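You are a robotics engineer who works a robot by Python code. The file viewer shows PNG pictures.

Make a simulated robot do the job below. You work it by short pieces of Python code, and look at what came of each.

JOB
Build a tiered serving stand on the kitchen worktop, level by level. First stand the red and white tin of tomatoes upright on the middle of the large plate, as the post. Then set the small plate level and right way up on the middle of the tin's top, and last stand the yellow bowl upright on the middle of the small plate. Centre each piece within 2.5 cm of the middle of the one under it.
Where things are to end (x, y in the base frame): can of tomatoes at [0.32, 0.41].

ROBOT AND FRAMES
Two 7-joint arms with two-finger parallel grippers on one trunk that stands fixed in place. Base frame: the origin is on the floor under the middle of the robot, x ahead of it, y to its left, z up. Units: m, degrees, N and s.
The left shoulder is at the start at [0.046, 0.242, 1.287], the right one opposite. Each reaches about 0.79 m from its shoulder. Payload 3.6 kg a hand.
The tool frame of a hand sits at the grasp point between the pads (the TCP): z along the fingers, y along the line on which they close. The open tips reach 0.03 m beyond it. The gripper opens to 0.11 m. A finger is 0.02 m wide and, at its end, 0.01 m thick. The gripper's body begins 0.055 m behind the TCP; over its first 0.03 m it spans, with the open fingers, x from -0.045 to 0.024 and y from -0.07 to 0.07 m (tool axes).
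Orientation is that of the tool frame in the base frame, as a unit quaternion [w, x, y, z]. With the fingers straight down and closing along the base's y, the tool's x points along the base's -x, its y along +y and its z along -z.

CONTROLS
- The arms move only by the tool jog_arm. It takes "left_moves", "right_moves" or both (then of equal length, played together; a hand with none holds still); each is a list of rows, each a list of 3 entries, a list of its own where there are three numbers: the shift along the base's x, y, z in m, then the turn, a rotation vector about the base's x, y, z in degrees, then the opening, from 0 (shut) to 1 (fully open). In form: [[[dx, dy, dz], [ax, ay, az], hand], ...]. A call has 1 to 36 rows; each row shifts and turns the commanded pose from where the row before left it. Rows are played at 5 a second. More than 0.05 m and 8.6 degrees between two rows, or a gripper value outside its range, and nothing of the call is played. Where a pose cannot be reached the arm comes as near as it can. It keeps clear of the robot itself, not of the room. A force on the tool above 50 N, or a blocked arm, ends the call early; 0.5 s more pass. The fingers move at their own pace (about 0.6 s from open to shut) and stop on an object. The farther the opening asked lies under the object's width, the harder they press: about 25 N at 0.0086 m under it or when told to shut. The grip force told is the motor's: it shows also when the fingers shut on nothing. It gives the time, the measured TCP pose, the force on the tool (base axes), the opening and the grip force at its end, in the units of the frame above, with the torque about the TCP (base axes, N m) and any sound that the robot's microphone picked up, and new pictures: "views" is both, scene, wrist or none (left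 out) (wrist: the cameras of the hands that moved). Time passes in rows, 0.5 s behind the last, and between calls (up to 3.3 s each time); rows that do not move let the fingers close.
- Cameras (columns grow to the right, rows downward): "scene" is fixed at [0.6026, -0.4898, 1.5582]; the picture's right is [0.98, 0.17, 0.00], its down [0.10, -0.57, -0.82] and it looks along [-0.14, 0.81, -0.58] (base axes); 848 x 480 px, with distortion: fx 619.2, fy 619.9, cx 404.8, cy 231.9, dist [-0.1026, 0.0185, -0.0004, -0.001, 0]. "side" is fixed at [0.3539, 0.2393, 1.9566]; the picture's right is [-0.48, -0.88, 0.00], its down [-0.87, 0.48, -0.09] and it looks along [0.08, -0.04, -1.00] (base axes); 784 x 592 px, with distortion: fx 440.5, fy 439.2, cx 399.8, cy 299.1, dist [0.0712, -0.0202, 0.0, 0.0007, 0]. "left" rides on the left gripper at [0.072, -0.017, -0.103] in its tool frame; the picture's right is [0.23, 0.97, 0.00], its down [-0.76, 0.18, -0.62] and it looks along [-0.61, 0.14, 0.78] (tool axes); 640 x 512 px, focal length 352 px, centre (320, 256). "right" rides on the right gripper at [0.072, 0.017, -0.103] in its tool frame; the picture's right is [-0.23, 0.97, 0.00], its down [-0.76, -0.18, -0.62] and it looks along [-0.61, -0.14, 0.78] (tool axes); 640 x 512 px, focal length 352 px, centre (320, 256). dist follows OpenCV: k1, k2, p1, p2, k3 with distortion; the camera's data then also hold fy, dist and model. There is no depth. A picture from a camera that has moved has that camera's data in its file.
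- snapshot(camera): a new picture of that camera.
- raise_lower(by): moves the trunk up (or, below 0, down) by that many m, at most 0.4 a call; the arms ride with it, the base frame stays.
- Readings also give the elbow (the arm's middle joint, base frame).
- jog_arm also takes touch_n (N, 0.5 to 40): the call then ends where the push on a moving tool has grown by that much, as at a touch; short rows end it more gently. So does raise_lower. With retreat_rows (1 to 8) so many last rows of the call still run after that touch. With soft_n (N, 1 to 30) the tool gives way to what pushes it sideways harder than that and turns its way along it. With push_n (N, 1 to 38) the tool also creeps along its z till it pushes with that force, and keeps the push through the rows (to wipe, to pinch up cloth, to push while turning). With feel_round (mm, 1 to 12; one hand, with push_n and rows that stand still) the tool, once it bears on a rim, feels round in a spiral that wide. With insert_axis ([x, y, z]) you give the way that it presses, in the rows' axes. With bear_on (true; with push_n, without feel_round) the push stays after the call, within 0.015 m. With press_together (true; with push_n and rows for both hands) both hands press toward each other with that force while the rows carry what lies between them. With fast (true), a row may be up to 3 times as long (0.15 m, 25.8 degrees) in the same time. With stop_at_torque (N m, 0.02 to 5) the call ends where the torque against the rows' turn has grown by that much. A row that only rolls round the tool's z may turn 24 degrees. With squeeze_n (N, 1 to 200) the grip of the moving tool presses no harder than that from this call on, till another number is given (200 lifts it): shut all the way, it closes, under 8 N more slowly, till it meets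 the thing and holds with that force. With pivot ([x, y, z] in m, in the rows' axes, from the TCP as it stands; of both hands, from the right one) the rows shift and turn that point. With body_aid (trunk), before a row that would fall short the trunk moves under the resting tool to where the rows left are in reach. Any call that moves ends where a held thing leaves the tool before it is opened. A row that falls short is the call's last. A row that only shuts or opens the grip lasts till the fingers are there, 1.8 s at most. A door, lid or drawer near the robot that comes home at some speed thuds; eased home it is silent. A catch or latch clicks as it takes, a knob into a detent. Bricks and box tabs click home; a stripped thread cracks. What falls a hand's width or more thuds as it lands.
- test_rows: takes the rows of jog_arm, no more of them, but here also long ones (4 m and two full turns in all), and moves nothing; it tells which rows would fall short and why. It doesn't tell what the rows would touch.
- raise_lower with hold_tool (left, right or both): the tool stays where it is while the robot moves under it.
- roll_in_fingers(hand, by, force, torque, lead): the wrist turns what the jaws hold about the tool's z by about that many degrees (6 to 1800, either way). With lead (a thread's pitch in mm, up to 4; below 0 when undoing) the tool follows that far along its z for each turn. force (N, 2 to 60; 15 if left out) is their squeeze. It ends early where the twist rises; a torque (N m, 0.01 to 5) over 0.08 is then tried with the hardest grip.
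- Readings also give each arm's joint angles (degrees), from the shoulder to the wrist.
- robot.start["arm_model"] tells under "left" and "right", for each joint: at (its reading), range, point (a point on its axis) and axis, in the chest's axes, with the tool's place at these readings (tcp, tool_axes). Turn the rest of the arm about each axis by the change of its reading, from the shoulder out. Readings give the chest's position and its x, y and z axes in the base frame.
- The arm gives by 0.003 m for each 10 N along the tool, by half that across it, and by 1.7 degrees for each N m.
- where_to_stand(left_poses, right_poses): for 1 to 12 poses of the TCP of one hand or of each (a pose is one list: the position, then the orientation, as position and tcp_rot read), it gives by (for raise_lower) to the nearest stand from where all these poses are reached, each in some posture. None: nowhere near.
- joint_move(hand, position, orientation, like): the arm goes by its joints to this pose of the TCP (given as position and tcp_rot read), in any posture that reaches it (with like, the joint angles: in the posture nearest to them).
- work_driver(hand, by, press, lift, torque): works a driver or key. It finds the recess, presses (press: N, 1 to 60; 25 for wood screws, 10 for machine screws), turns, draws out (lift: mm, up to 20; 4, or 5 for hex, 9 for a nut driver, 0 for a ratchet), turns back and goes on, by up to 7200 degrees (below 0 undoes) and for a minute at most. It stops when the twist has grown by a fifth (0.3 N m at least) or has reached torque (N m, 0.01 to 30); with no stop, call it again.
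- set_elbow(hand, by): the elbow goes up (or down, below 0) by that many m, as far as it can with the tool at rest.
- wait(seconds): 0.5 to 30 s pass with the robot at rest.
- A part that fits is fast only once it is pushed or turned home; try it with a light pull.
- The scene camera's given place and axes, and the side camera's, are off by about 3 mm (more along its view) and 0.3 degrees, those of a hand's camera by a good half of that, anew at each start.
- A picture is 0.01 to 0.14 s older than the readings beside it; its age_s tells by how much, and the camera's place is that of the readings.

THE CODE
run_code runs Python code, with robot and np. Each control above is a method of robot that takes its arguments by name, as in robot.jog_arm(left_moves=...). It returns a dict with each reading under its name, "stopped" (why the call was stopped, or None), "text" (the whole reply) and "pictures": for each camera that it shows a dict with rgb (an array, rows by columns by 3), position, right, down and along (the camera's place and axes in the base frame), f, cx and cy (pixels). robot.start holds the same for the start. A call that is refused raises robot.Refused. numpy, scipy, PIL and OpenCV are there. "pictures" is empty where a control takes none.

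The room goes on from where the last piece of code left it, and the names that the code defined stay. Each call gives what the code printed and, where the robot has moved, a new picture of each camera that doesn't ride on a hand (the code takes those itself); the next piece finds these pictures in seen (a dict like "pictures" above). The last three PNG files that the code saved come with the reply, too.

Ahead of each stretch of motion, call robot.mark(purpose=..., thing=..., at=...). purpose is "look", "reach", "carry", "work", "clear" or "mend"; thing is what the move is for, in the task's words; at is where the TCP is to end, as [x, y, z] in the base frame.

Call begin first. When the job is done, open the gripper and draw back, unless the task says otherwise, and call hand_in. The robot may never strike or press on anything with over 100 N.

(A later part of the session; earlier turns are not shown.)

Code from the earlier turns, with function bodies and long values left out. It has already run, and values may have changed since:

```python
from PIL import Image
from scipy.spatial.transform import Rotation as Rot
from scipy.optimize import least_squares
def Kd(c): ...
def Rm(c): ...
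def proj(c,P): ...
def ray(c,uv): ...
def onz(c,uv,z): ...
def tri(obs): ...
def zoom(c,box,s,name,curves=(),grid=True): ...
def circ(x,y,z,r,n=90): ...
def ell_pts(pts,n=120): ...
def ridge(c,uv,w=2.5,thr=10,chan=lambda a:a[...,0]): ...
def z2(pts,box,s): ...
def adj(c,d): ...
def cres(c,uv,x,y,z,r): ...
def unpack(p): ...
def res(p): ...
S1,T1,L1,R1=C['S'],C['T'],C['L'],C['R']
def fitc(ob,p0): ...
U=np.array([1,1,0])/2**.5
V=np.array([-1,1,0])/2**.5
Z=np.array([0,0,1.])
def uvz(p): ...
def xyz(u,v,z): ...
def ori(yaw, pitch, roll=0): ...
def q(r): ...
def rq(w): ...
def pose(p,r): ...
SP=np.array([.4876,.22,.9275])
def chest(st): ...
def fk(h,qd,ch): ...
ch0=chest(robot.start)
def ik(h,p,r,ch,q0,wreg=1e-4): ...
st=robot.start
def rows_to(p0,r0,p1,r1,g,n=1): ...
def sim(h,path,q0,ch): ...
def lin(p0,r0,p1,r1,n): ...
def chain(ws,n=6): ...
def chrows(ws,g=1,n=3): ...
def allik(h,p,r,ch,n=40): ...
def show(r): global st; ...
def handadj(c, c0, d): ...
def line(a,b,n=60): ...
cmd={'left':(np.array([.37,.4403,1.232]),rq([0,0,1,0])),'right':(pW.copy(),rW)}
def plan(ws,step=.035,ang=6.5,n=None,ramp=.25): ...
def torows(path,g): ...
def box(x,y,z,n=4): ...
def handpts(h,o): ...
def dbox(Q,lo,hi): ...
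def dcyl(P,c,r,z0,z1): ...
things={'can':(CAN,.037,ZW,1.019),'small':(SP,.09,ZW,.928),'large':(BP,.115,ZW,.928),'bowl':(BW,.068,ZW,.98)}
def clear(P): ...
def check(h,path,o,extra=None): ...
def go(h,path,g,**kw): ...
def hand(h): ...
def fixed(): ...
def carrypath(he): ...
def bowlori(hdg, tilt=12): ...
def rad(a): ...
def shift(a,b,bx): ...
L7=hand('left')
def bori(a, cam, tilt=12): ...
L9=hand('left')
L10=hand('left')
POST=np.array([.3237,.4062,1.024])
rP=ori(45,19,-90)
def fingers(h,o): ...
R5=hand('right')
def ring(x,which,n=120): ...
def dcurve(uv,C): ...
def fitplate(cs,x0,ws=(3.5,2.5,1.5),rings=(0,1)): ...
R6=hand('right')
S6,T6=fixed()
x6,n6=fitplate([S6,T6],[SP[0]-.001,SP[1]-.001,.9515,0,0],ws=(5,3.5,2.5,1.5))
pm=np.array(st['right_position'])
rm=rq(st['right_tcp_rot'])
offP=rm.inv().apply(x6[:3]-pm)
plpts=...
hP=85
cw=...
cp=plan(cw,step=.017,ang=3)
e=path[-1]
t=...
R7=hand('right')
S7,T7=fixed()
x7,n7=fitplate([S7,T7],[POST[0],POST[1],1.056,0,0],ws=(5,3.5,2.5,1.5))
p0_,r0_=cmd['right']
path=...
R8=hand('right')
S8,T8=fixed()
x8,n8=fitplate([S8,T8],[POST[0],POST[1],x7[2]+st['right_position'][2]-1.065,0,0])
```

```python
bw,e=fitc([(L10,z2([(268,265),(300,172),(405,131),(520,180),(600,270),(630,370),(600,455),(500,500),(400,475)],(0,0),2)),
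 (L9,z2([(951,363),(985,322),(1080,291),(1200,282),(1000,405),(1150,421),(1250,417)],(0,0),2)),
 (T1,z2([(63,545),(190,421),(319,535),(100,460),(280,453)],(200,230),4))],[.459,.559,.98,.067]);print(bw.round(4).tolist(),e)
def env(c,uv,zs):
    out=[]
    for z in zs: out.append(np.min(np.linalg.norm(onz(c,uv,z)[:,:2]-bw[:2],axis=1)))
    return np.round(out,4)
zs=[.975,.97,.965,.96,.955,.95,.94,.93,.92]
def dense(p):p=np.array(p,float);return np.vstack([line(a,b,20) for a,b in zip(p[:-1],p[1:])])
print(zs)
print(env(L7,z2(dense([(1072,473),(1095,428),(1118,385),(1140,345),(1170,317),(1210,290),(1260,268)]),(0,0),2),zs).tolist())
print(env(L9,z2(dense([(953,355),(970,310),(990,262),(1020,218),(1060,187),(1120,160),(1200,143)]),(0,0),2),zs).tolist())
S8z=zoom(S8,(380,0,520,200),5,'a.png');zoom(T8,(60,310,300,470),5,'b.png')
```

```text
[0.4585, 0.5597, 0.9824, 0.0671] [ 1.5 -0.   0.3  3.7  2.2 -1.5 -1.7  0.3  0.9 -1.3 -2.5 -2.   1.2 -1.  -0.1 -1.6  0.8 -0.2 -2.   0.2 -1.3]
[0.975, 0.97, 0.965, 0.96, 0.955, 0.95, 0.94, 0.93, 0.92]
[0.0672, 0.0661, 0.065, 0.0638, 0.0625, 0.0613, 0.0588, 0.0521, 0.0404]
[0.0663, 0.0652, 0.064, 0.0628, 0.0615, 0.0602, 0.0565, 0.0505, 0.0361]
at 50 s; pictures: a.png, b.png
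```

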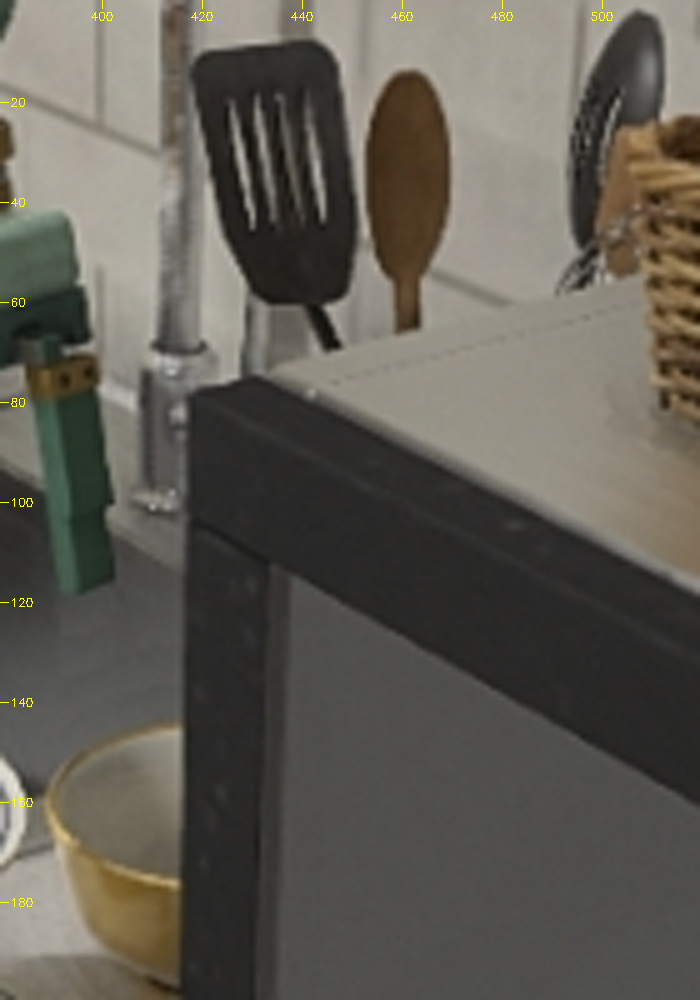

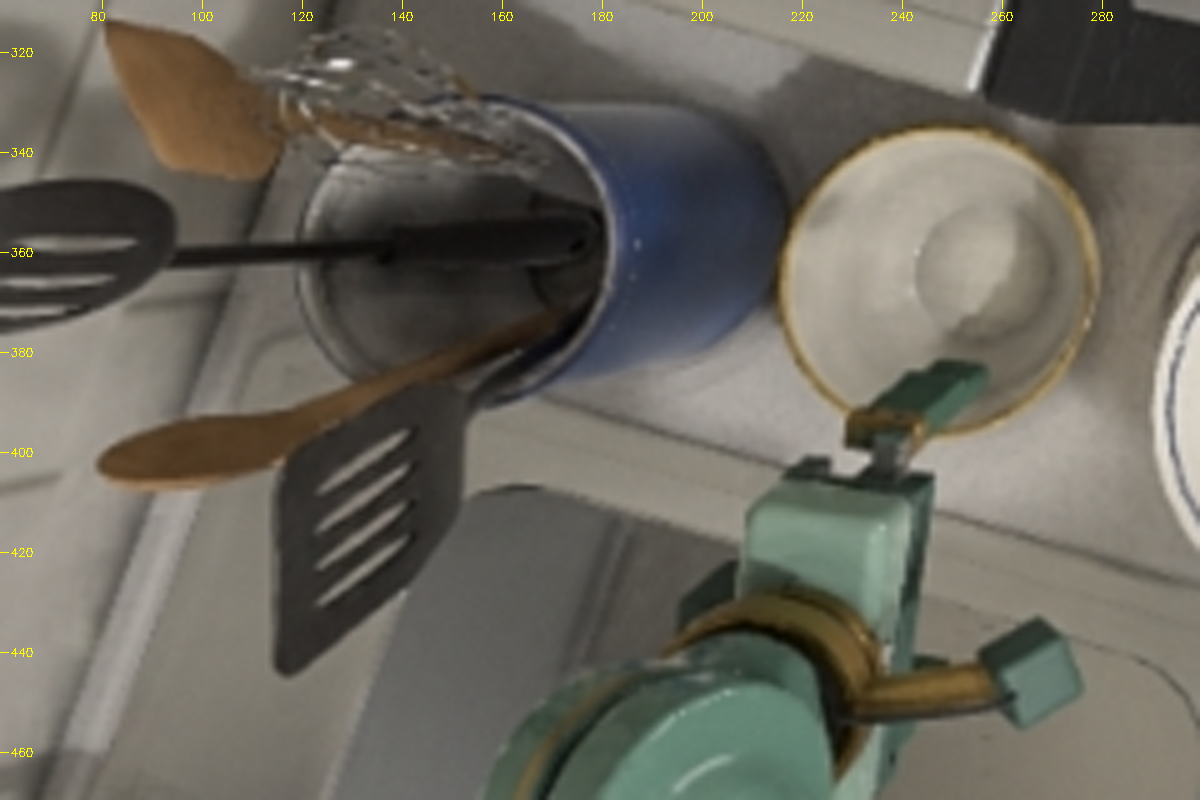

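```python
sp=[]
for a,b in(((197,55),(287,672)),((325,45),(282,452)),((255,298),(462,505)),((342,295),(452,385))):
    p,e=tri([(S8,z2([a],(380,0),5)[0]),(T8,z2([b],(60,310),5)[0])]);sp.append(p);print(p,uvz(p),e)
sp=np.array(sp);SPT=np.vstack([line(sp[0]*(1-t)+sp[2]*t,sp[1]*(1-t)+sp[3]*t,8) for t in np.linspace(0,1,8)])
things['tier']=(np.array([.3222,.406]),.09,1.024,1.044)
BW=np.array([.4587,.5595,.981])
for aB in(140,146,152):
    rG=bori(aB,1,13);az=rG.apply([0,0,1])
    gB=BW+.0655*rad(aB)+az*.028-az*.03
    pth=plan([cmd['left'],(gB-.055*az,rG),(gB,rG)]);print(aB,gB)
    check('left',pth,.035)
    H=handpts('left',.035);print('spatula',min(np.min(np.linalg.norm((p+r.apply(H))[:,None]-SPT[None],axis=2)) for p,r in pth))
    x,e,a,pts=sim('left',pth,st['left_joint angles'],ch0)[-1];print(x.round(0),pts[3],uvz(pts[4]),uvz(pts[5]),uvz(pts[6]))
```

```text
[0.422 0.709 1.224] [0.799 0.203 1.224] [array([-0.5,  0.1]), array([-0.5, -0.4])]
[0.478 0.67  1.242] [0.812 0.135 1.242] [array([ 1. , -0.3]), array([0.9, 0.9])]
[0.451 0.688 1.136] [0.806 0.168 1.136] [array([ 0.4, -0.1]), array([0.3, 0.3])]
[0.488 0.667 1.147] [0.817 0.126 1.147] [array([ 0.8, -0.2]), array([0.6, 0.6])]
140 [0.408 0.602 0.983]
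{'top': (0.039, 6), 'mw': (0.105, 6), 'crock': (0.047, 5), 'tools': (0.016, 4), 'large': (0.088, 6), 'bowl': (-0.022, 6), 'can': (0.092, 6), 'tier': (0.041, 6)}
spatula 0.034126807691318664
[ 49.  81. -59.  71. 122. -79.  57.] [0.109 0.546 1.245] [0.553 0.284 1.22 ] [0.71  0.18  1.168] [0.712 0.167 1.115]
146 [0.404 0.596 0.983]
{'top': (0.039, 5), 'mw': (0.102, 5), 'crock': (0.05, 4), 'tools': (0.021, 4), 'large': (0.085, 5), 'bowl': (-0.022, 5), 'can': (0.086, 5), 'tier': (0.036, 5)}
spatula 0.0463117880775224
[ 48.  83. -60.  75. 120. -76.  65.] [0.101 0.549 1.251] [0.548 0.288 1.224] [0.699 0.178 1.168] [0.702 0.166 1.115]
152 [0.4   0.59  0.983]
{'top': (0.039, 5), 'mw': (0.1, 5), 'crock': (0.053, 4), 'tools': (0.024, 4), 'large': (0.08, 5), 'bowl': (-0.022, 5), 'can': (0.08, 5), 'tier': (0.03, 5)}
spatula 0.06020870197379697
[ 48.  84. -61.  79. 118. -72.  72.] [0.094 0.55  1.257] [0.542 0.291 1.228] [0.688 0.175 1.168] [0.692 0.163 1.115]
at 50 s; pictures: none, as the robot has not moved
```

```python
p0_,r0_=cmd['right'];azp=r0_.apply([0,0,1])
pE=np.array([.325,.155,1.075]);rE=ori(82,22,-90)
ret=plan([(p0_,r0_),(p0_-.04*azp,r0_),(pE,rE)],step=.028)
path=[ret[0]]*3+ret[1:];gs=[.15,.3]+[.3,.3,.35,.45,.6,.8]+[1]*(len(ret)-7)
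print(len(path),len(gs),[ (p-p0_).round(3).tolist() for p,r in ret])
t=robot.test_rows(right_moves=torows(path,gs))['text'];print(t);assert t.startswith('every')
robot.mark(purpose='clear',thing='small plate',at=pE.tolist())
go('right',path,gs)
R9=hand('right');S9,T9=fixed()
x9,n9=fitplate([S9,T9],x8)
zoom(R9,(0,0,640,400),2,'a.png',[ring(x9,0),circ(*POST,.0375)]);zoom(S9,(240,100,420,280),5,'b.png',[ring(x9,0,40),ring(x9,1,40)])
```

```text
11 10 [[0.0, 0.0, 0.0], [-0.001, -0.006, 0.003], [-0.003, -0.023, 0.012], [-0.003, -0.048, 0.018], [-0.002, -0.074, 0.021], [0.001, -0.1, 0.023], [0.005, -0.125, 0.024], [0.01, -0.144, 0.024], [0.011, -0.15, 0.024]]
every row is in reach
time_s: 53.1
left_position: [0.3605, 0.5738, 1.0943]
left_tcp_rot: [0.048, -0.437, 0.893, -0.095]
left_ft_force: [-0.4, 0.6, 0.6]
left_torque: [-0.01, 0.02, 0.0]
left_opening: 0.1099
left_gripper_force: 0.0
left_joint angles: [54.0, 97.3, -56.1, 93.1, 128.6, -88.8, 73.7]
left_elbow: [0.0433, 0.5512, 1.3091]
right_position: [0.3258, 0.155, 1.0744]
right_tcp_rot: [-0.554, 0.83, -0.059, 0.036]
right_ft_force: [-0.3, 0.2, -0.7]
right_torque: [0.0, 0.02, 0.0]
right_opening: 0.1101
right_gripper_force: 0.1
right_joint angles: [63.4, 17.3, -87.9, 116.1, 44.1, -37.0, -52.3]
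right_elbow: [0.3075, -0.3089, 1.1326]
right joints allow a turn about the tool's z of: [220.0, -260.0]
trunk travel left (down, up): [-0.402, 0.361]
chest position: [0.0267, 0.0002, 1.2891]
chest axes: [[0.9974, 0.0, -0.0721], [0.0, 1.0, -0.0002], [0.0721, 0.0002, 0.9974]]
centre [0.3222, 0.4062, 1.041] tilt 0.05 normal [-0.0005, 0.0007, 1.0] [96, 108, 120, 120] 0.1
at 53 s; pictures: scene, side, a.png, b.png
```

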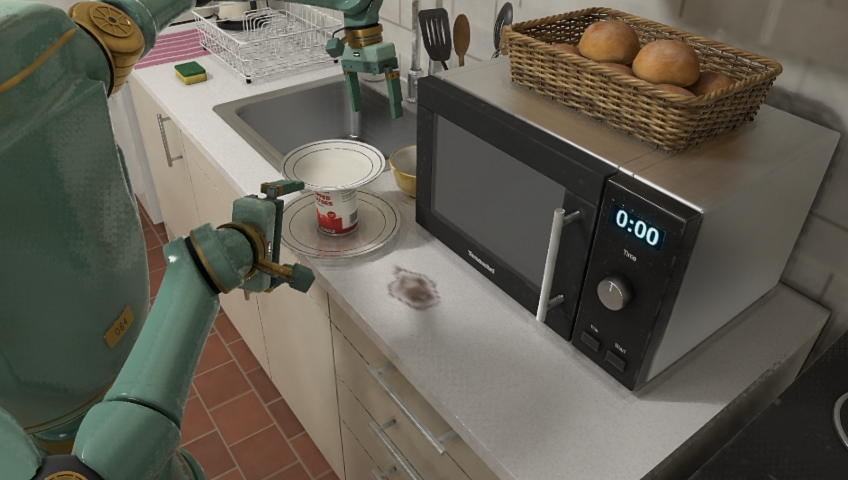

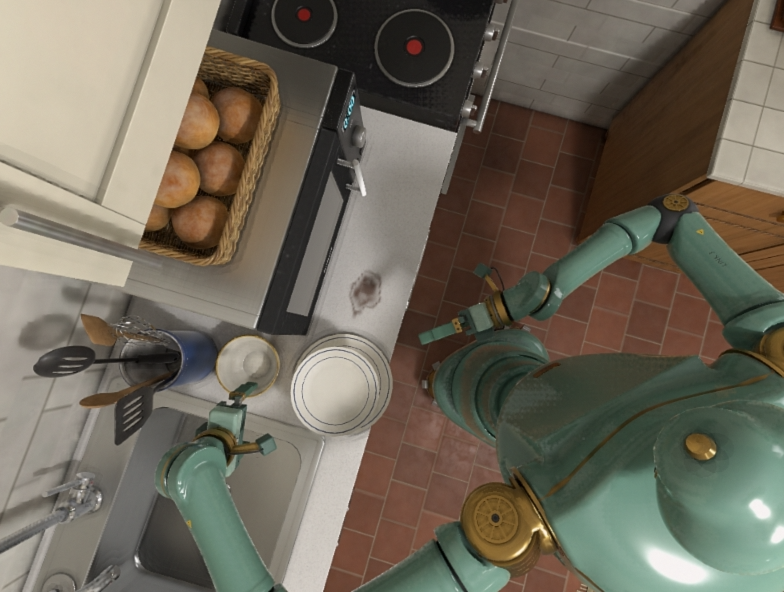

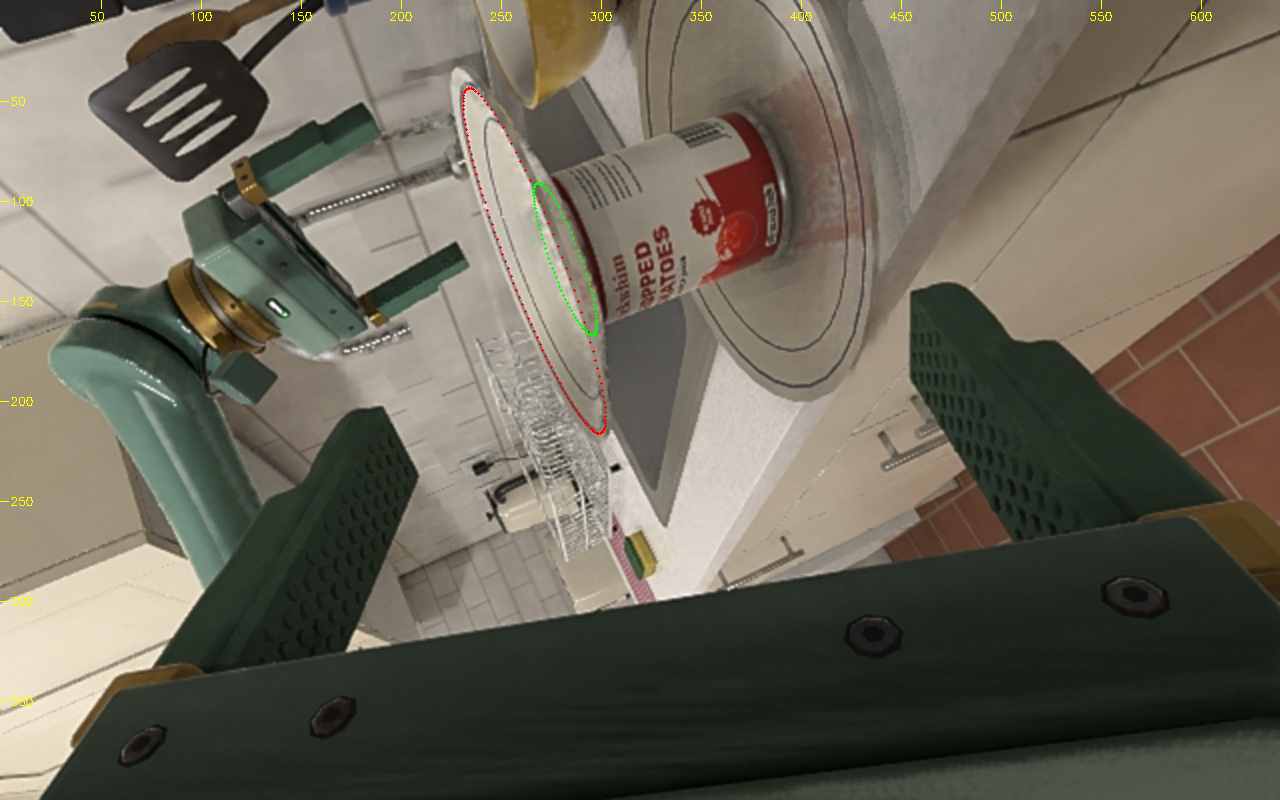

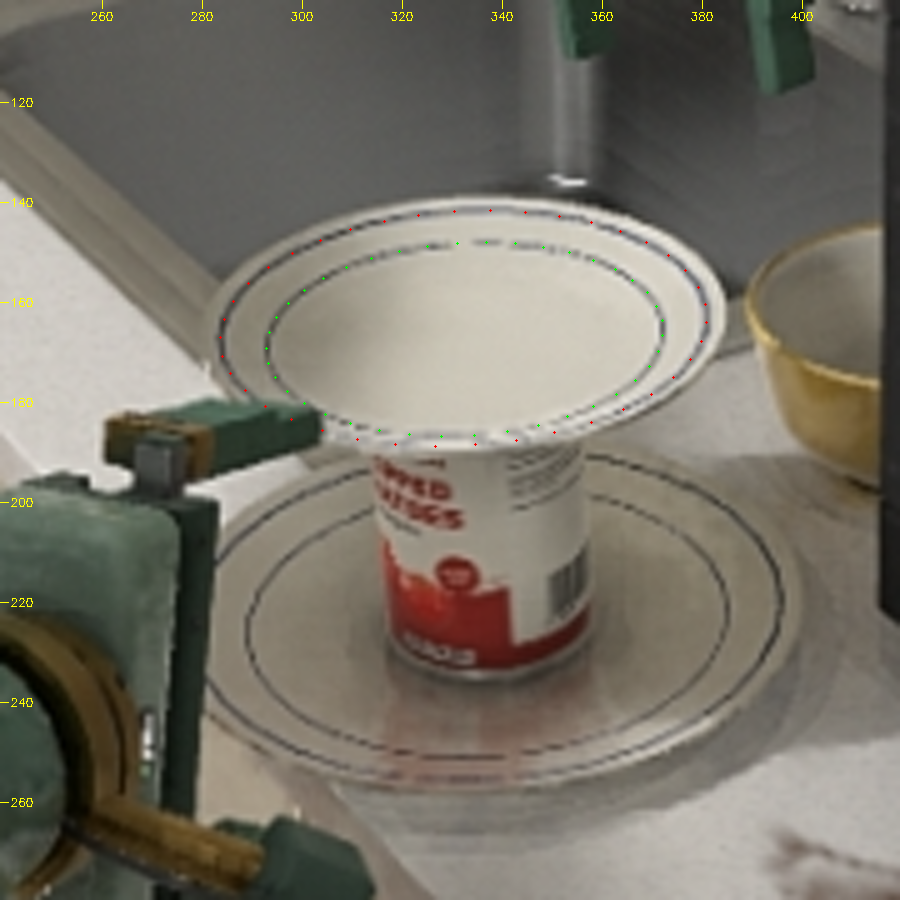

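```python
aB=148;rG=bori(aB,1,13);az=rG.apply([0,0,1])
gB=BW+.065*rad(aB)-az*.002
path=plan([cmd['left'],(gB-.055*az,rG),(gB,rG)],step=.02)
n=len(path)-1;gs=np.maximum(.3,np.linspace(1,-.5,n+1)[1:]);print(n,gs)
t=robot.test_rows(left_moves=torows(path,gs))['text'];print(t);assert t.startswith('every')
robot.mark(purpose='reach',thing='yellow bowl',at=gB.tolist())
go('left',path,gs)
L11=hand('left');R11=hand('right')
zoom(L11,(0,0,640,400),2,'a.png',[circ(*BW,.0671),fingers('left',st['left_opening'])]);zoom(R11,(20,0,340,200),3,'b.png')
```

```text
9 [0.833 0.667 0.5   0.333 0.3   0.3   0.3   0.3   0.3  ]
every row is in reach
time_s: 55.3
left_position: [0.4039, 0.5934, 0.9827]
left_tcp_rot: [0.055, -0.484, 0.868, -0.101]
left_ft_force: [0.4, -0.6, -1.0]
left_torque: [-0.02, -0.03, -0.03]
left_opening: 0.0332
left_gripper_force: 0.0
left_joint angles: [47.5, 83.7, -60.1, 76.9, 119.4, -74.2, 67.5]
left_elbow: [0.0959, 0.5495, 1.2528]
right_position: [0.325, 0.1557, 1.0742]
right_tcp_rot: [-0.554, 0.83, -0.059, 0.036]
right_ft_force: [0.8, 0.5, -0.3]
right_torque: [-0.03, 0.04, 0.02]
right_opening: 0.1101
right_gripper_force: 0.1
right_joint angles: [63.3, 17.4, -88.0, 116.1, 44.0, -36.9, -52.4]
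right_elbow: [0.3098, -0.3068, 1.1305]
left joints allow a turn about the tool's z of: [240.0, -100.0]
trunk travel left (down, up): [-0.402, 0.361]
chest position: [0.0267, 0.0002, 1.2891]
chest axes: [[0.9974, 0.0, -0.0721], [0.0, 1.0, -0.0002], [0.0721, 0.0002, 0.9974]]
at 55 s; pictures: scene, side, a.png, b.png
```

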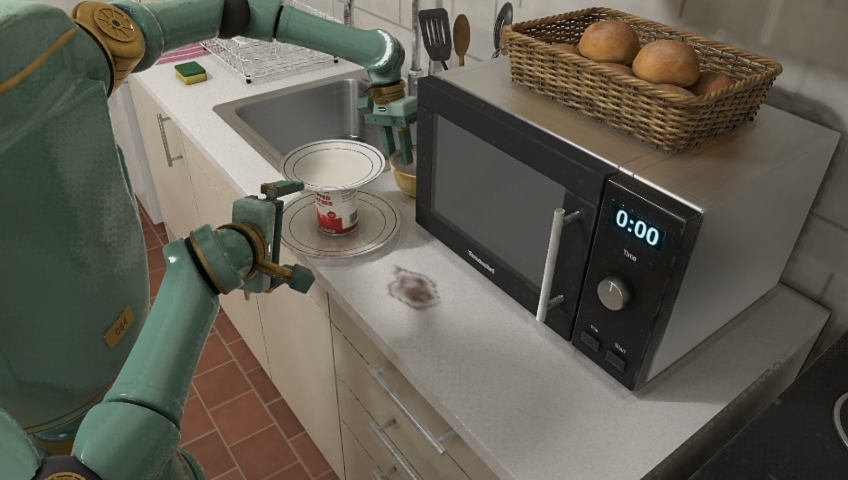

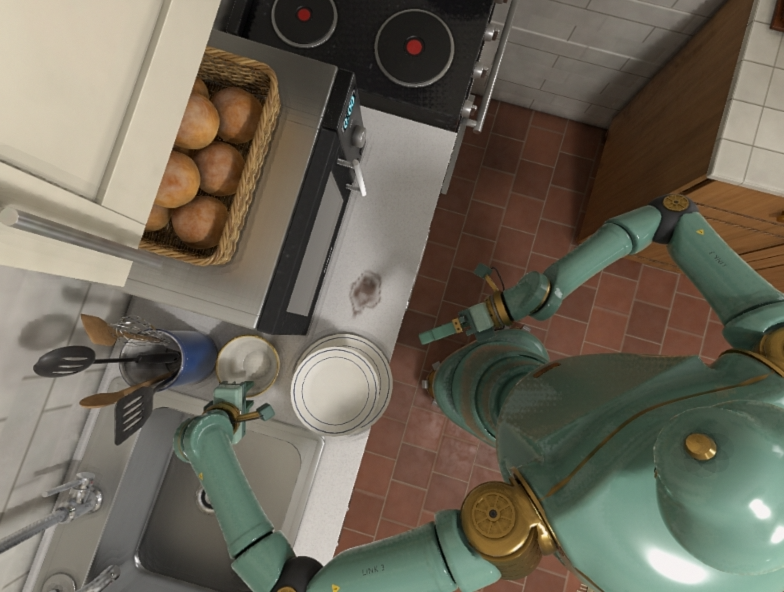

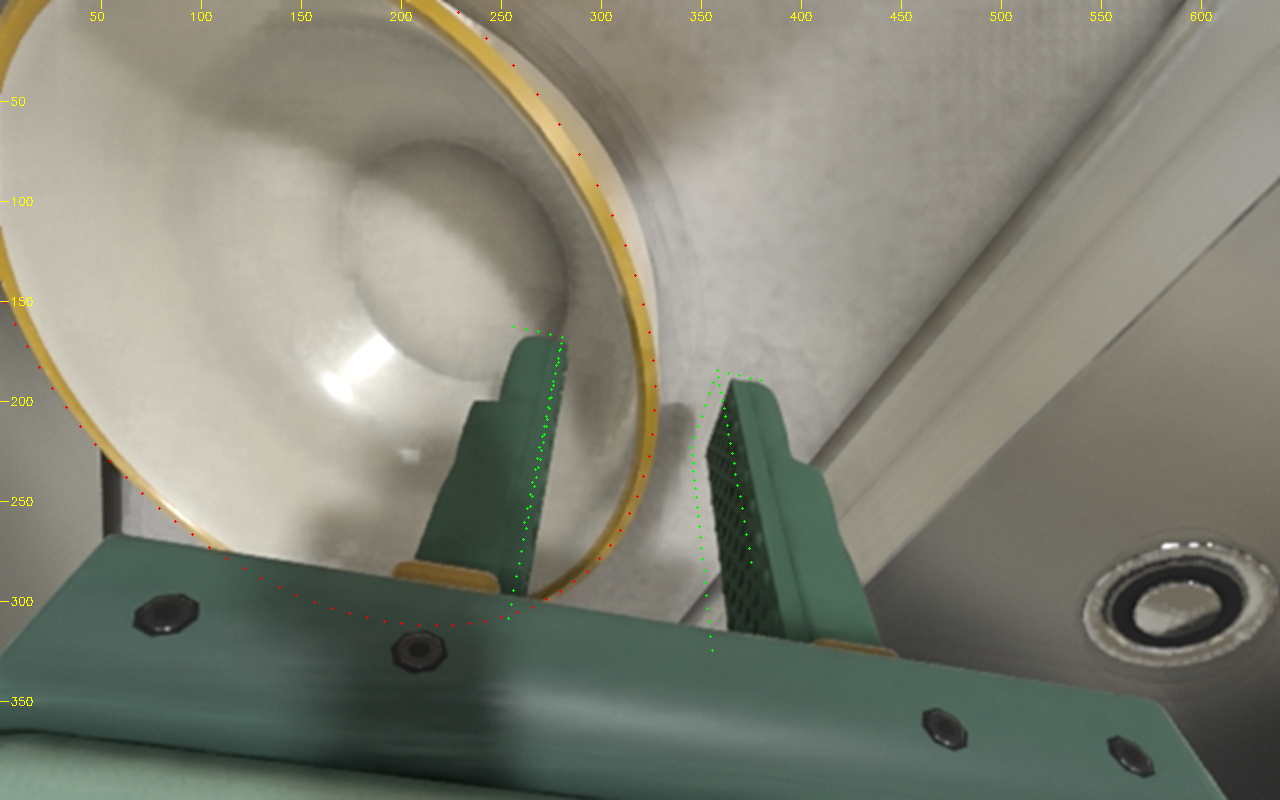

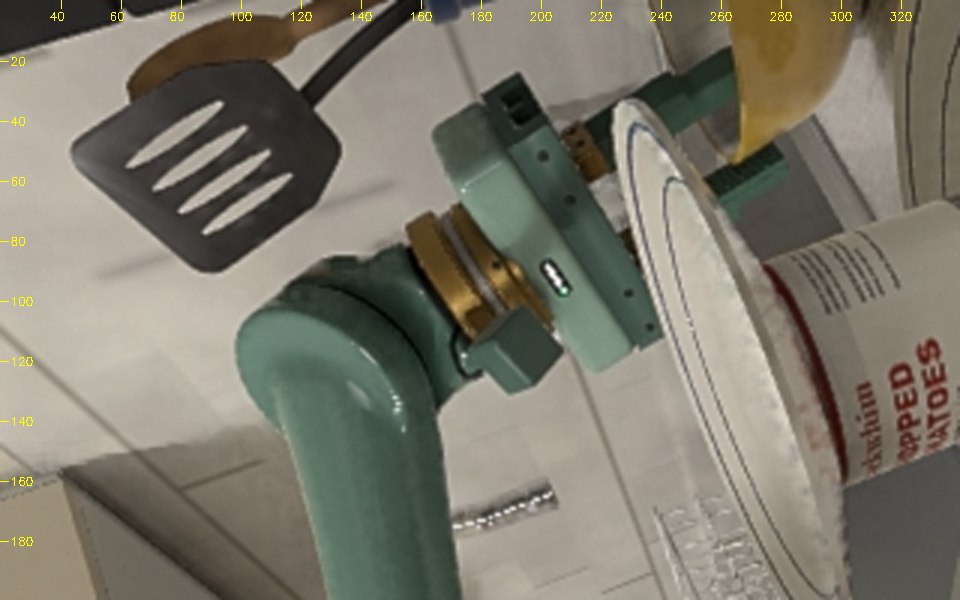

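```python
p0_=cmd['left'][0];p1_=p0_+.0007*rad(aB)
go('left',[(p0_,rG),(p1_,rG),(p1_,rG),(p1_,rG)],[.1,0,0])
L12=hand('left')
if st['left_gripper_force']>20 and .001<st['left_opening']<.009:
    robot.mark(purpose='carry',thing='yellow bowl',at=(np.array([.3222,.4062,1.103])+.065*rad(125)).tolist())
    go('left',plan([cmd['left'],(cmd['left'][0]+[0,0,.016],rG)],n=4),0)
L13=hand('left');R13=hand('right');S13,T13=fixed()
zoom(L13,(0,0,640,400),2,'a.png',[circ(BW[0],BW[1],BW[2]+.016,.0671)]);zoom(R13,(180,0,340,120),6,'b.png',[circ(BW[0],BW[1],BW[2]+.016,.0671)])
a=zoom(S13,(370,110,440,220),7,None,[circ(BW[0],BW[1],BW[2]+.016,.0671,40)]);b=zoom(T13,(195,315,295,425),7,None,[circ(BW[0],BW[1],BW[2]+.016,.0671,40)]);Image.fromarray(np.hstack([a,b])).save('c.png')
```

```text
time_s: 56.6
left_position: [0.4023, 0.5933, 0.9841]
left_tcp_rot: [0.056, -0.484, 0.867, -0.103]
left_ft_force: [1.0, -0.4, 1.9]
left_mean force: [0.56, -1.06, 1.3]
left_torque: [-0.01, -0.1, -0.05]
left_opening: 0.0038
left_gripper_force: 24.8
left_joint angles: [47.3, 83.9, -60.0, 77.0, 119.6, -74.0, 67.1]
left_elbow: [0.0936, 0.5489, 1.2562]
right_position: [0.3251, 0.1555, 1.0741]
right_tcp_rot: [-0.554, 0.83, -0.059, 0.036]
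right_ft_force: [-0.2, -0.2, -0.1]
right_mean force: [-0.04, -0.07, -0.3]
right_torque: [0.01, 0.03, 0.01]
right_opening: 0.1101
right_gripper_force: 0.1
right_joint angles: [63.3, 17.4, -88.0, 116.1, 44.0, -36.9, -52.4]
right_elbow: [0.3088, -0.3058, 1.1303]
left joints allow a turn about the tool's z of: [240.0, -100.0]
trunk travel left (down, up): [-0.402, 0.361]
chest position: [0.0267, -0.0001, 1.2891]
chest axes: [[0.9974, -0.0001, -0.0721], [0.0001, 1.0, 0.0], [0.0721, 0.0, 0.9974]]
time_s: 58.0
left_position: [0.403, 0.5941, 0.9995]
left_tcp_rot: [0.057, -0.484, 0.867, -0.1]
left_ft_force: [1.2, 0.0, -2.6]
left_torque: [0.07, 0.16, -0.02]
left_opening: 0.0038
left_gripper_force: 25.0
left_joint angles: [48.5, 84.9, -59.1, 78.0, 120.2, -76.6, 68.8]
left_elbow: [0.0928, 0.548, 1.259]
right_position: [0.3254, 0.1559, 1.074]
right_tcp_rot: [-0.554, 0.83, -0.059, 0.036]
right_ft_force: [0.4, 0.7, -0.2]
right_torque: [0.02, 0.01, 0.0]
right_opening: 0.1101
right_gripper_force: 0.1
right_joint angles: [63.3, 17.4, -88.0, 116.1, 44.0, -36.9, -52.4]
right_elbow: [0.3106, -0.3073, 1.1288]
left joints allow a turn about the tool's z of: [240.0, -100.0]
trunk travel left (down, up): [-0.402, 0.361]
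chest position: [0.027, 0.0004, 1.289]
chest axes: [[0.9974, 0.0, -0.0724], [0.0, 1.0, -0.0004], [0.0724, 0.0004, 0.9974]]
at 58 s; pictures: scene, side, a.png, b.png, c.png
```

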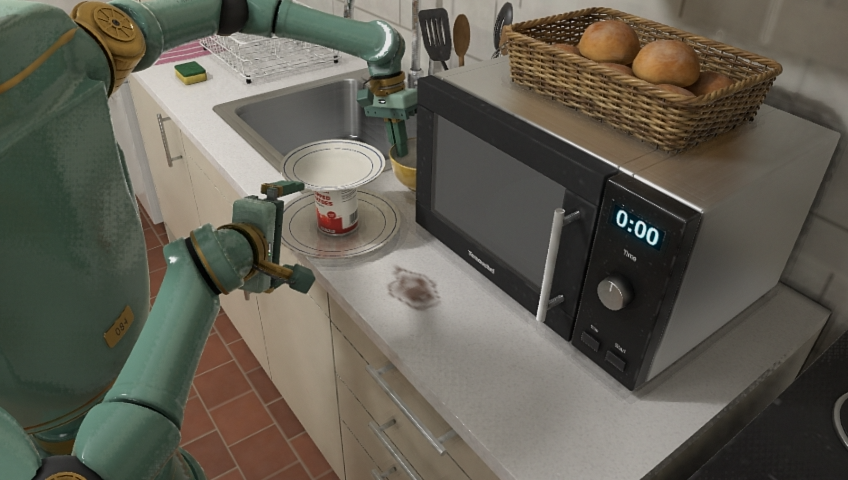

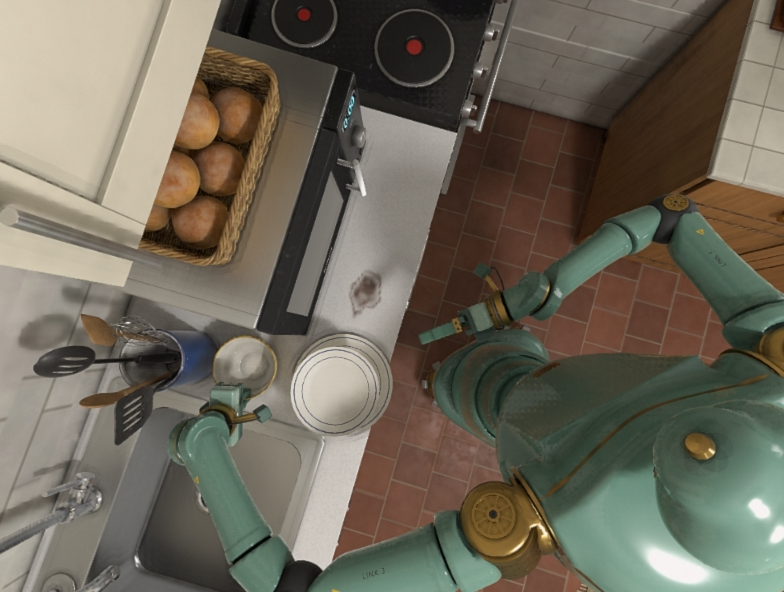

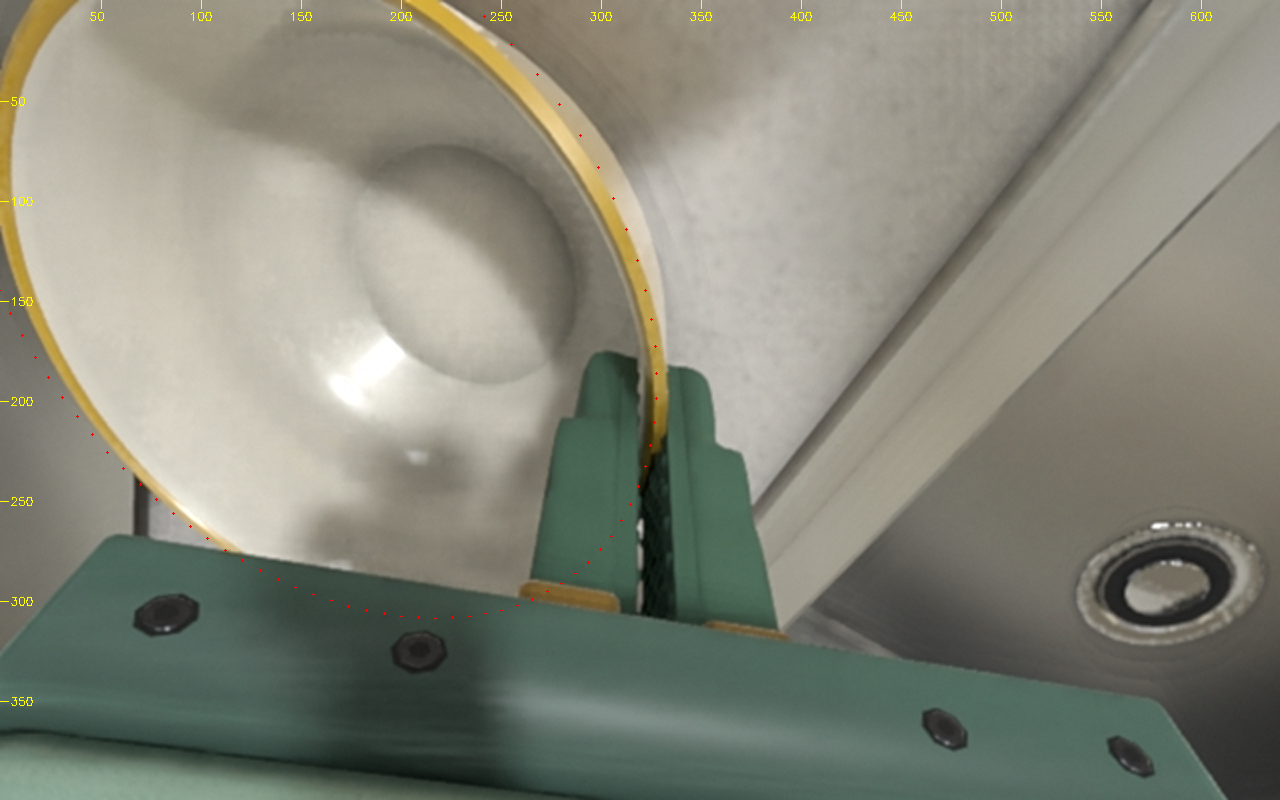

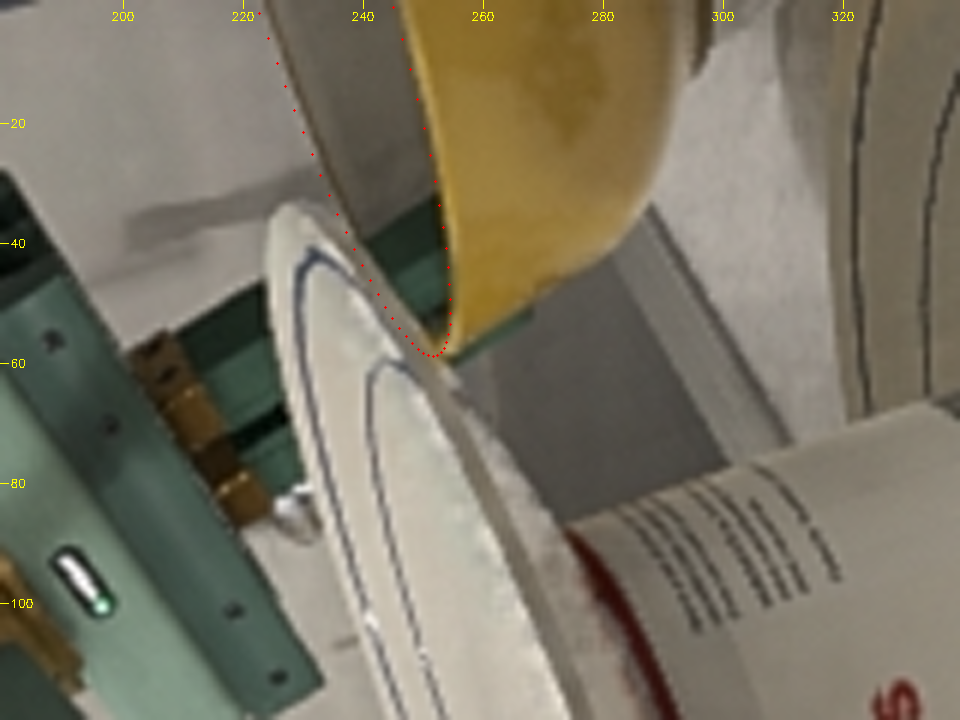

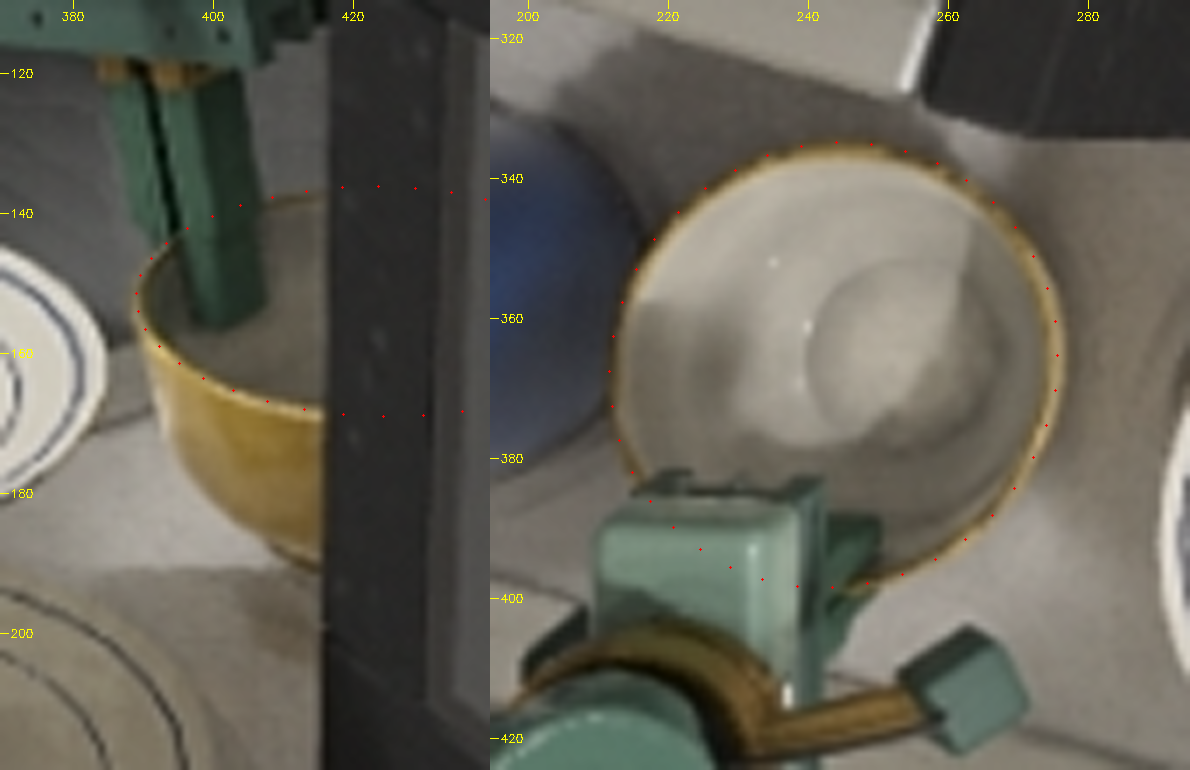

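```python
def bring(x,r=.0671,n=400):return np.array(x[:3])+Rot.from_rotvec([x[3],x[4],0]).apply(circ(0,0,0,r,n))
def fitbowl(ob,x0):
    s=least_squares(lambda p:np.concatenate([dcurve(uv,proj(c,bring(p,p[5]))) for c,uv in ob]),np.r_[x0[:5],.0671],loss='soft_l1',x_scale=[.003]*3+[.03]*2+[.003]);x=s.x
    n=Rot.from_rotvec([x[3],x[4],0]).apply(Z);print(x.round(4).tolist(),'normal deg',np.degrees(n[:2]),s.fun.round(1));return x,n
# middle of the yellow rim band, same points on the bowl before and after the grip
b0,nb0=fitbowl([(L11,z2([(423,0),(490,60),(555,140),(600,207),(633,290),(648,400),(632,510),(590,570),(545,597),(200,535),(110,458),(45,360),(5,265),(3,60),(30,5)],(0,0),2))],[*BW,0,0])
b1,nb1=fitbowl([(L13,z2([(423,0),(500,66),(565,148),(612,222),(645,305),(659,400),(220,540),(135,473),(65,380),(20,290),(3,180),(12,70),(48,3)],(0,0),2))],[BW[0],BW[1],.996,0,0])
xb,nb=fitbowl([(T13,z2([(122,370),(190,212),(345,149),(510,210),(573,365),(505,528),(380,585)],(195,315),7)),(S13,z2([(137,295),(170,243),(290,199),(180,365),(320,412)],(370,110),7)),(R13,z2([(268,10),(330,180),(405,10),(445,200),(455,310),(442,360)],(180,0),6))],[BW[0],BW[1],.996,0,0])
pm=np.array(st['left_position']);rm=rq(st['left_tcp_rot']);print(xb[:3]-pm)
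```

```text
[0.4727, 0.5645, 0.9654, 0.0191, -0.0014, 0.0748] normal deg [-0.08  -1.094] [-1.5  0.2  1.5 -0.3 -0.   1.1 -1.6 -1.   1.9  1.3 -1.6 -0.3  0.   0.6 -0.2]
[0.4622, 0.5653, 0.9918, 0.0163, -0.0014, 0.0679] normal deg [-0.083 -0.935] [-1.4  0.   1.9  0.5 -0.3 -0.5  2.7 -0.5 -0.5 -1.4  2.   0.2 -0.1]
[0.4578, 0.5599, 0.9952, -0.005, 0.0075, 0.0672] normal deg [0.432 0.287] [-0.1 -0.4  0.5 -0.  -0.6 -1.2  0.1  0.6  0.3  0.2  0.5  0.5 -0.  -0.1 -0.5  0.   0.3 -0.2]
[ 0.055 -0.034 -0.004]
at 58 s; pictures: none, as the robot has not moved
```

```python
things.pop('bowl')
offB=rG.inv().apply(xb[:3]-pm)
bpts=rm.inv().apply(np.vstack([circ(xb[0],xb[1],xb[2]-d,r,24) for d,r in((0,.0675),(.02,.064),(.04,.058),(.055,.047),(.072,.033))])-pm)
MID=np.array([.3228,.4062]);aE=132
cw=[(cmd['left'][0]+rG.apply(offB),rG),(np.array([.445,.556,1.06]),rG),(np.array([.42,.535,1.125]),bori(146,1,13)),(np.array([.36,.458,1.138]),bori(138,1,13)),(np.r_[MID,1.116],bori(aE,1,13))]
cp=plan(cw,step=.018,ang=3);path=[(p-r.apply(offB),r) for p,r in cp];print(len(path))
HP=np.vstack([bpts,handpts('left',.004)])
check('left',path,.004,HP);print([round(float(clear(p+r.apply(HP))['tier']),3) for p,r in path])
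print('spatula',min(np.min(np.linalg.norm((p+r.apply(HP))[:,None]-SPT[None],axis=2)) for p,r in path))
for x,e,a,pts in sim('left',path,st['left_joint angles'],ch0)[::4]:print('  ',x.round(0),round(e,4),round(a,1),pts[3],pts[5])
e=path[-1]
t=robot.test_rows(left_moves=torows(path,0)+[[[0,0,-.02],[0,0,0],0],[(-.06*e[1].apply([0,0,1])).tolist(),[0,0,0],.3],[[-.02,.08,.03],[0,0,0],1]])['text'];print(t);assert t.startswith('every')
assert min(clear(p+r.apply(HP))['tier'] for p,r in path[:-4])>.012
robot.mark(purpose='carry',thing='yellow bowl',at=(e[0]-[0,0,.015]).tolist())
go('left',path,0)
L14=hand('left');R14=hand('right');S14,T14=fixed()
pb=np.array(st['left_position'])+rq(st['left_tcp_rot']).apply(offB);print(pb,shift(L13,L14,(0,100,70,250)))
zoom(L14,(0,0,640,400),2,'a.png',[ring(x9,0),ring(x9,1)]);zoom(R14,(120,0,400,240),4,'b.png',[circ(*pb,.0671),ring(x9,0)])
a=zoom(S14,(270,80,400,210),5,None,[circ(*pb,.0671,40)]);b=zoom(T14,(270,325,400,455),5,None,[circ(*pb,.0671,40)]);Image.fromarray(np.hstack([a,b])).save('c.png')
```

```text
24
{'top': (0.013, 0), 'mw': (0.031, 0), 'crock': (0.027, 0), 'tools': (0.012, 7), 'large': (0.042, 0), 'can': (0.02, 23), 'tier': (-0.0, 23)}
[0.048, 0.049, 0.052, 0.049, 0.045, 0.042, 0.039, 0.038, 0.039, 0.036, 0.039, 0.034, 0.023, 0.018, 0.02, 0.021, 0.022, 0.021, 0.016, 0.011, 0.006, 0.003, 0.0, -0.0]
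spatula 0.05235290122406418
   [ 49.  84. -59.  78. 120. -77.  69.] 0.0 0.0 [0.095 0.55  1.259] [0.366 0.617 1.184]
   [ 50.  87. -58.  80. 121. -80.  71.] 0.0 0.0 [0.087 0.552 1.269] [0.363 0.616 1.209]
   [ 54.  92. -54.  87. 126. -90.  78.] 0.0 0.0 [0.064 0.555 1.294] [0.348 0.609 1.273]
   [ 56. 100. -52.  98. 132. -94.  82.] 0.0 0.0 [0.031 0.554 1.322] [0.319 0.582 1.32 ]
   [ 58. 108. -55. 114. 133. -89.  81.] 0.0 0.0 [-0.006  0.546  1.346] [0.283 0.534 1.327]
   [ 59. 113. -60. 125. 130. -82.  80.] 0.0 0.0 [-0.026  0.54   1.355] [0.256 0.495 1.312]
every row is in reach
Traceback (most recent call last):
  File "code42", line 14, in <module>
    assert min(clear(p+r.apply(HP))['tier'] for p,r in path[:-4])>.012
           ^^^^^^^^^^^^^^^^^^^^^^^^^^^^^^^^^^^^^^^^^^^^^^^^^^^^^^^^^^^
AssertionError
at 58 s; pictures: scene, side
```

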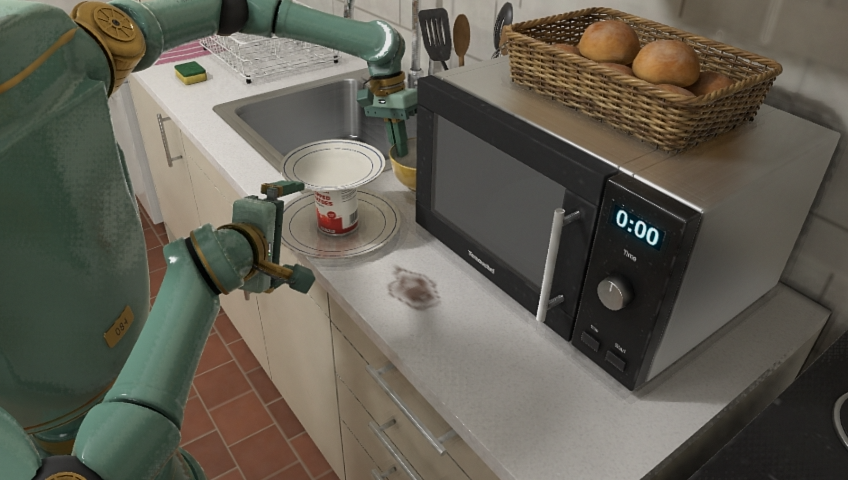

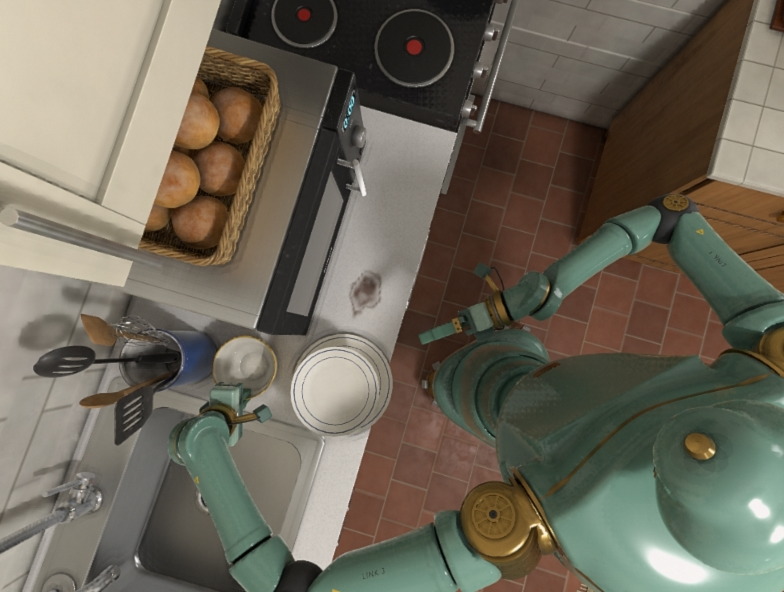

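```python
def dplate(P):
    r=np.linalg.norm(P[:,:2]-x9[:2],axis=1);top=np.interp(r,[0,.05,.068,.083,.09],[1.0295,1.0295,1.036,1.041,1.044])
    return np.where(r<=.09,P[:,2]-top,np.hypot(r-.09,np.maximum(P[:,2]-1.044,0))).min()
cl=[dplate(p+r.apply(HP)) for p,r in path];print(np.round(cl,3));assert min(cl)>.012
robot.mark(purpose='carry',thing='yellow bowl',at=(e[0]-[0,0,.015]).tolist())
go('left',path,0)
L14=hand('left');R14=hand('right');S14,T14=fixed()
pb=np.array(st['left_position'])+rq(st['left_tcp_rot']).apply(offB);print(pb,shift(L13,L14,(0,100,70,250)))
zoom(L14,(0,0,640,400),2,'a.png',[ring(x9,0),ring(x9,1)]);zoom(R14,(120,0,400,240),4,'b.png',[circ(*pb,.0671),ring(x9,0)])
a=zoom(S14,(270,80,400,210),5,None,[circ(*pb,.0671,40)]);b=zoom(T14,(270,325,400,455),5,None,[circ(*pb,.0671,40)]);Image.fromarray(np.hstack([a,b])).save('c.png')
```

```text
[0.047 0.047 0.047 0.046 0.045 0.042 0.039 0.038 0.038 0.036 0.038 0.034 0.022 0.018 0.02  0.021 0.022 0.023 0.024 0.024 0.021 0.017 0.015 0.014]
time_s: 62.8
left_position: [0.2785, 0.4549, 1.1204]
left_tcp_rot: [0.044, -0.358, 0.926, -0.108]
left_ft_force: [0.0, -0.8, -3.2]
left_torque: [0.13, 0.15, 0.01]
left_opening: 0.0038
left_gripper_force: 25.0
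left_joint angles: [59.4, 114.2, -61.8, 127.7, 128.2, -79.5, 78.8]
left_elbow: [-0.0311, 0.537, 1.3561]
right_position: [0.3252, 0.1559, 1.0741]
right_tcp_rot: [-0.554, 0.83, -0.059, 0.036]
right_ft_force: [0.4, -1.0, -0.4]
right_torque: [-0.04, 0.04, 0.02]
right_opening: 0.1101
right_gripper_force: 0.1
right_joint angles: [63.3, 17.4, -88.0, 116.1, 44.0, -36.9, -52.4]
right_elbow: [0.3106, -0.3073, 1.1288]
left joints allow a turn about the tool's z of: [270.0, -140.0]
trunk travel left (down, up): [-0.402, 0.361]
chest position: [0.0269, 0.0003, 1.2889]
chest axes: [[0.9974, 0.0, -0.0724], [0.0, 1.0, -0.0004], [0.0724, 0.0004, 0.9974]]
[0.322 0.407 1.117] (0, 0, 0.95)
at 63 s; pictures: scene, side, a.png, b.png, c.png
```

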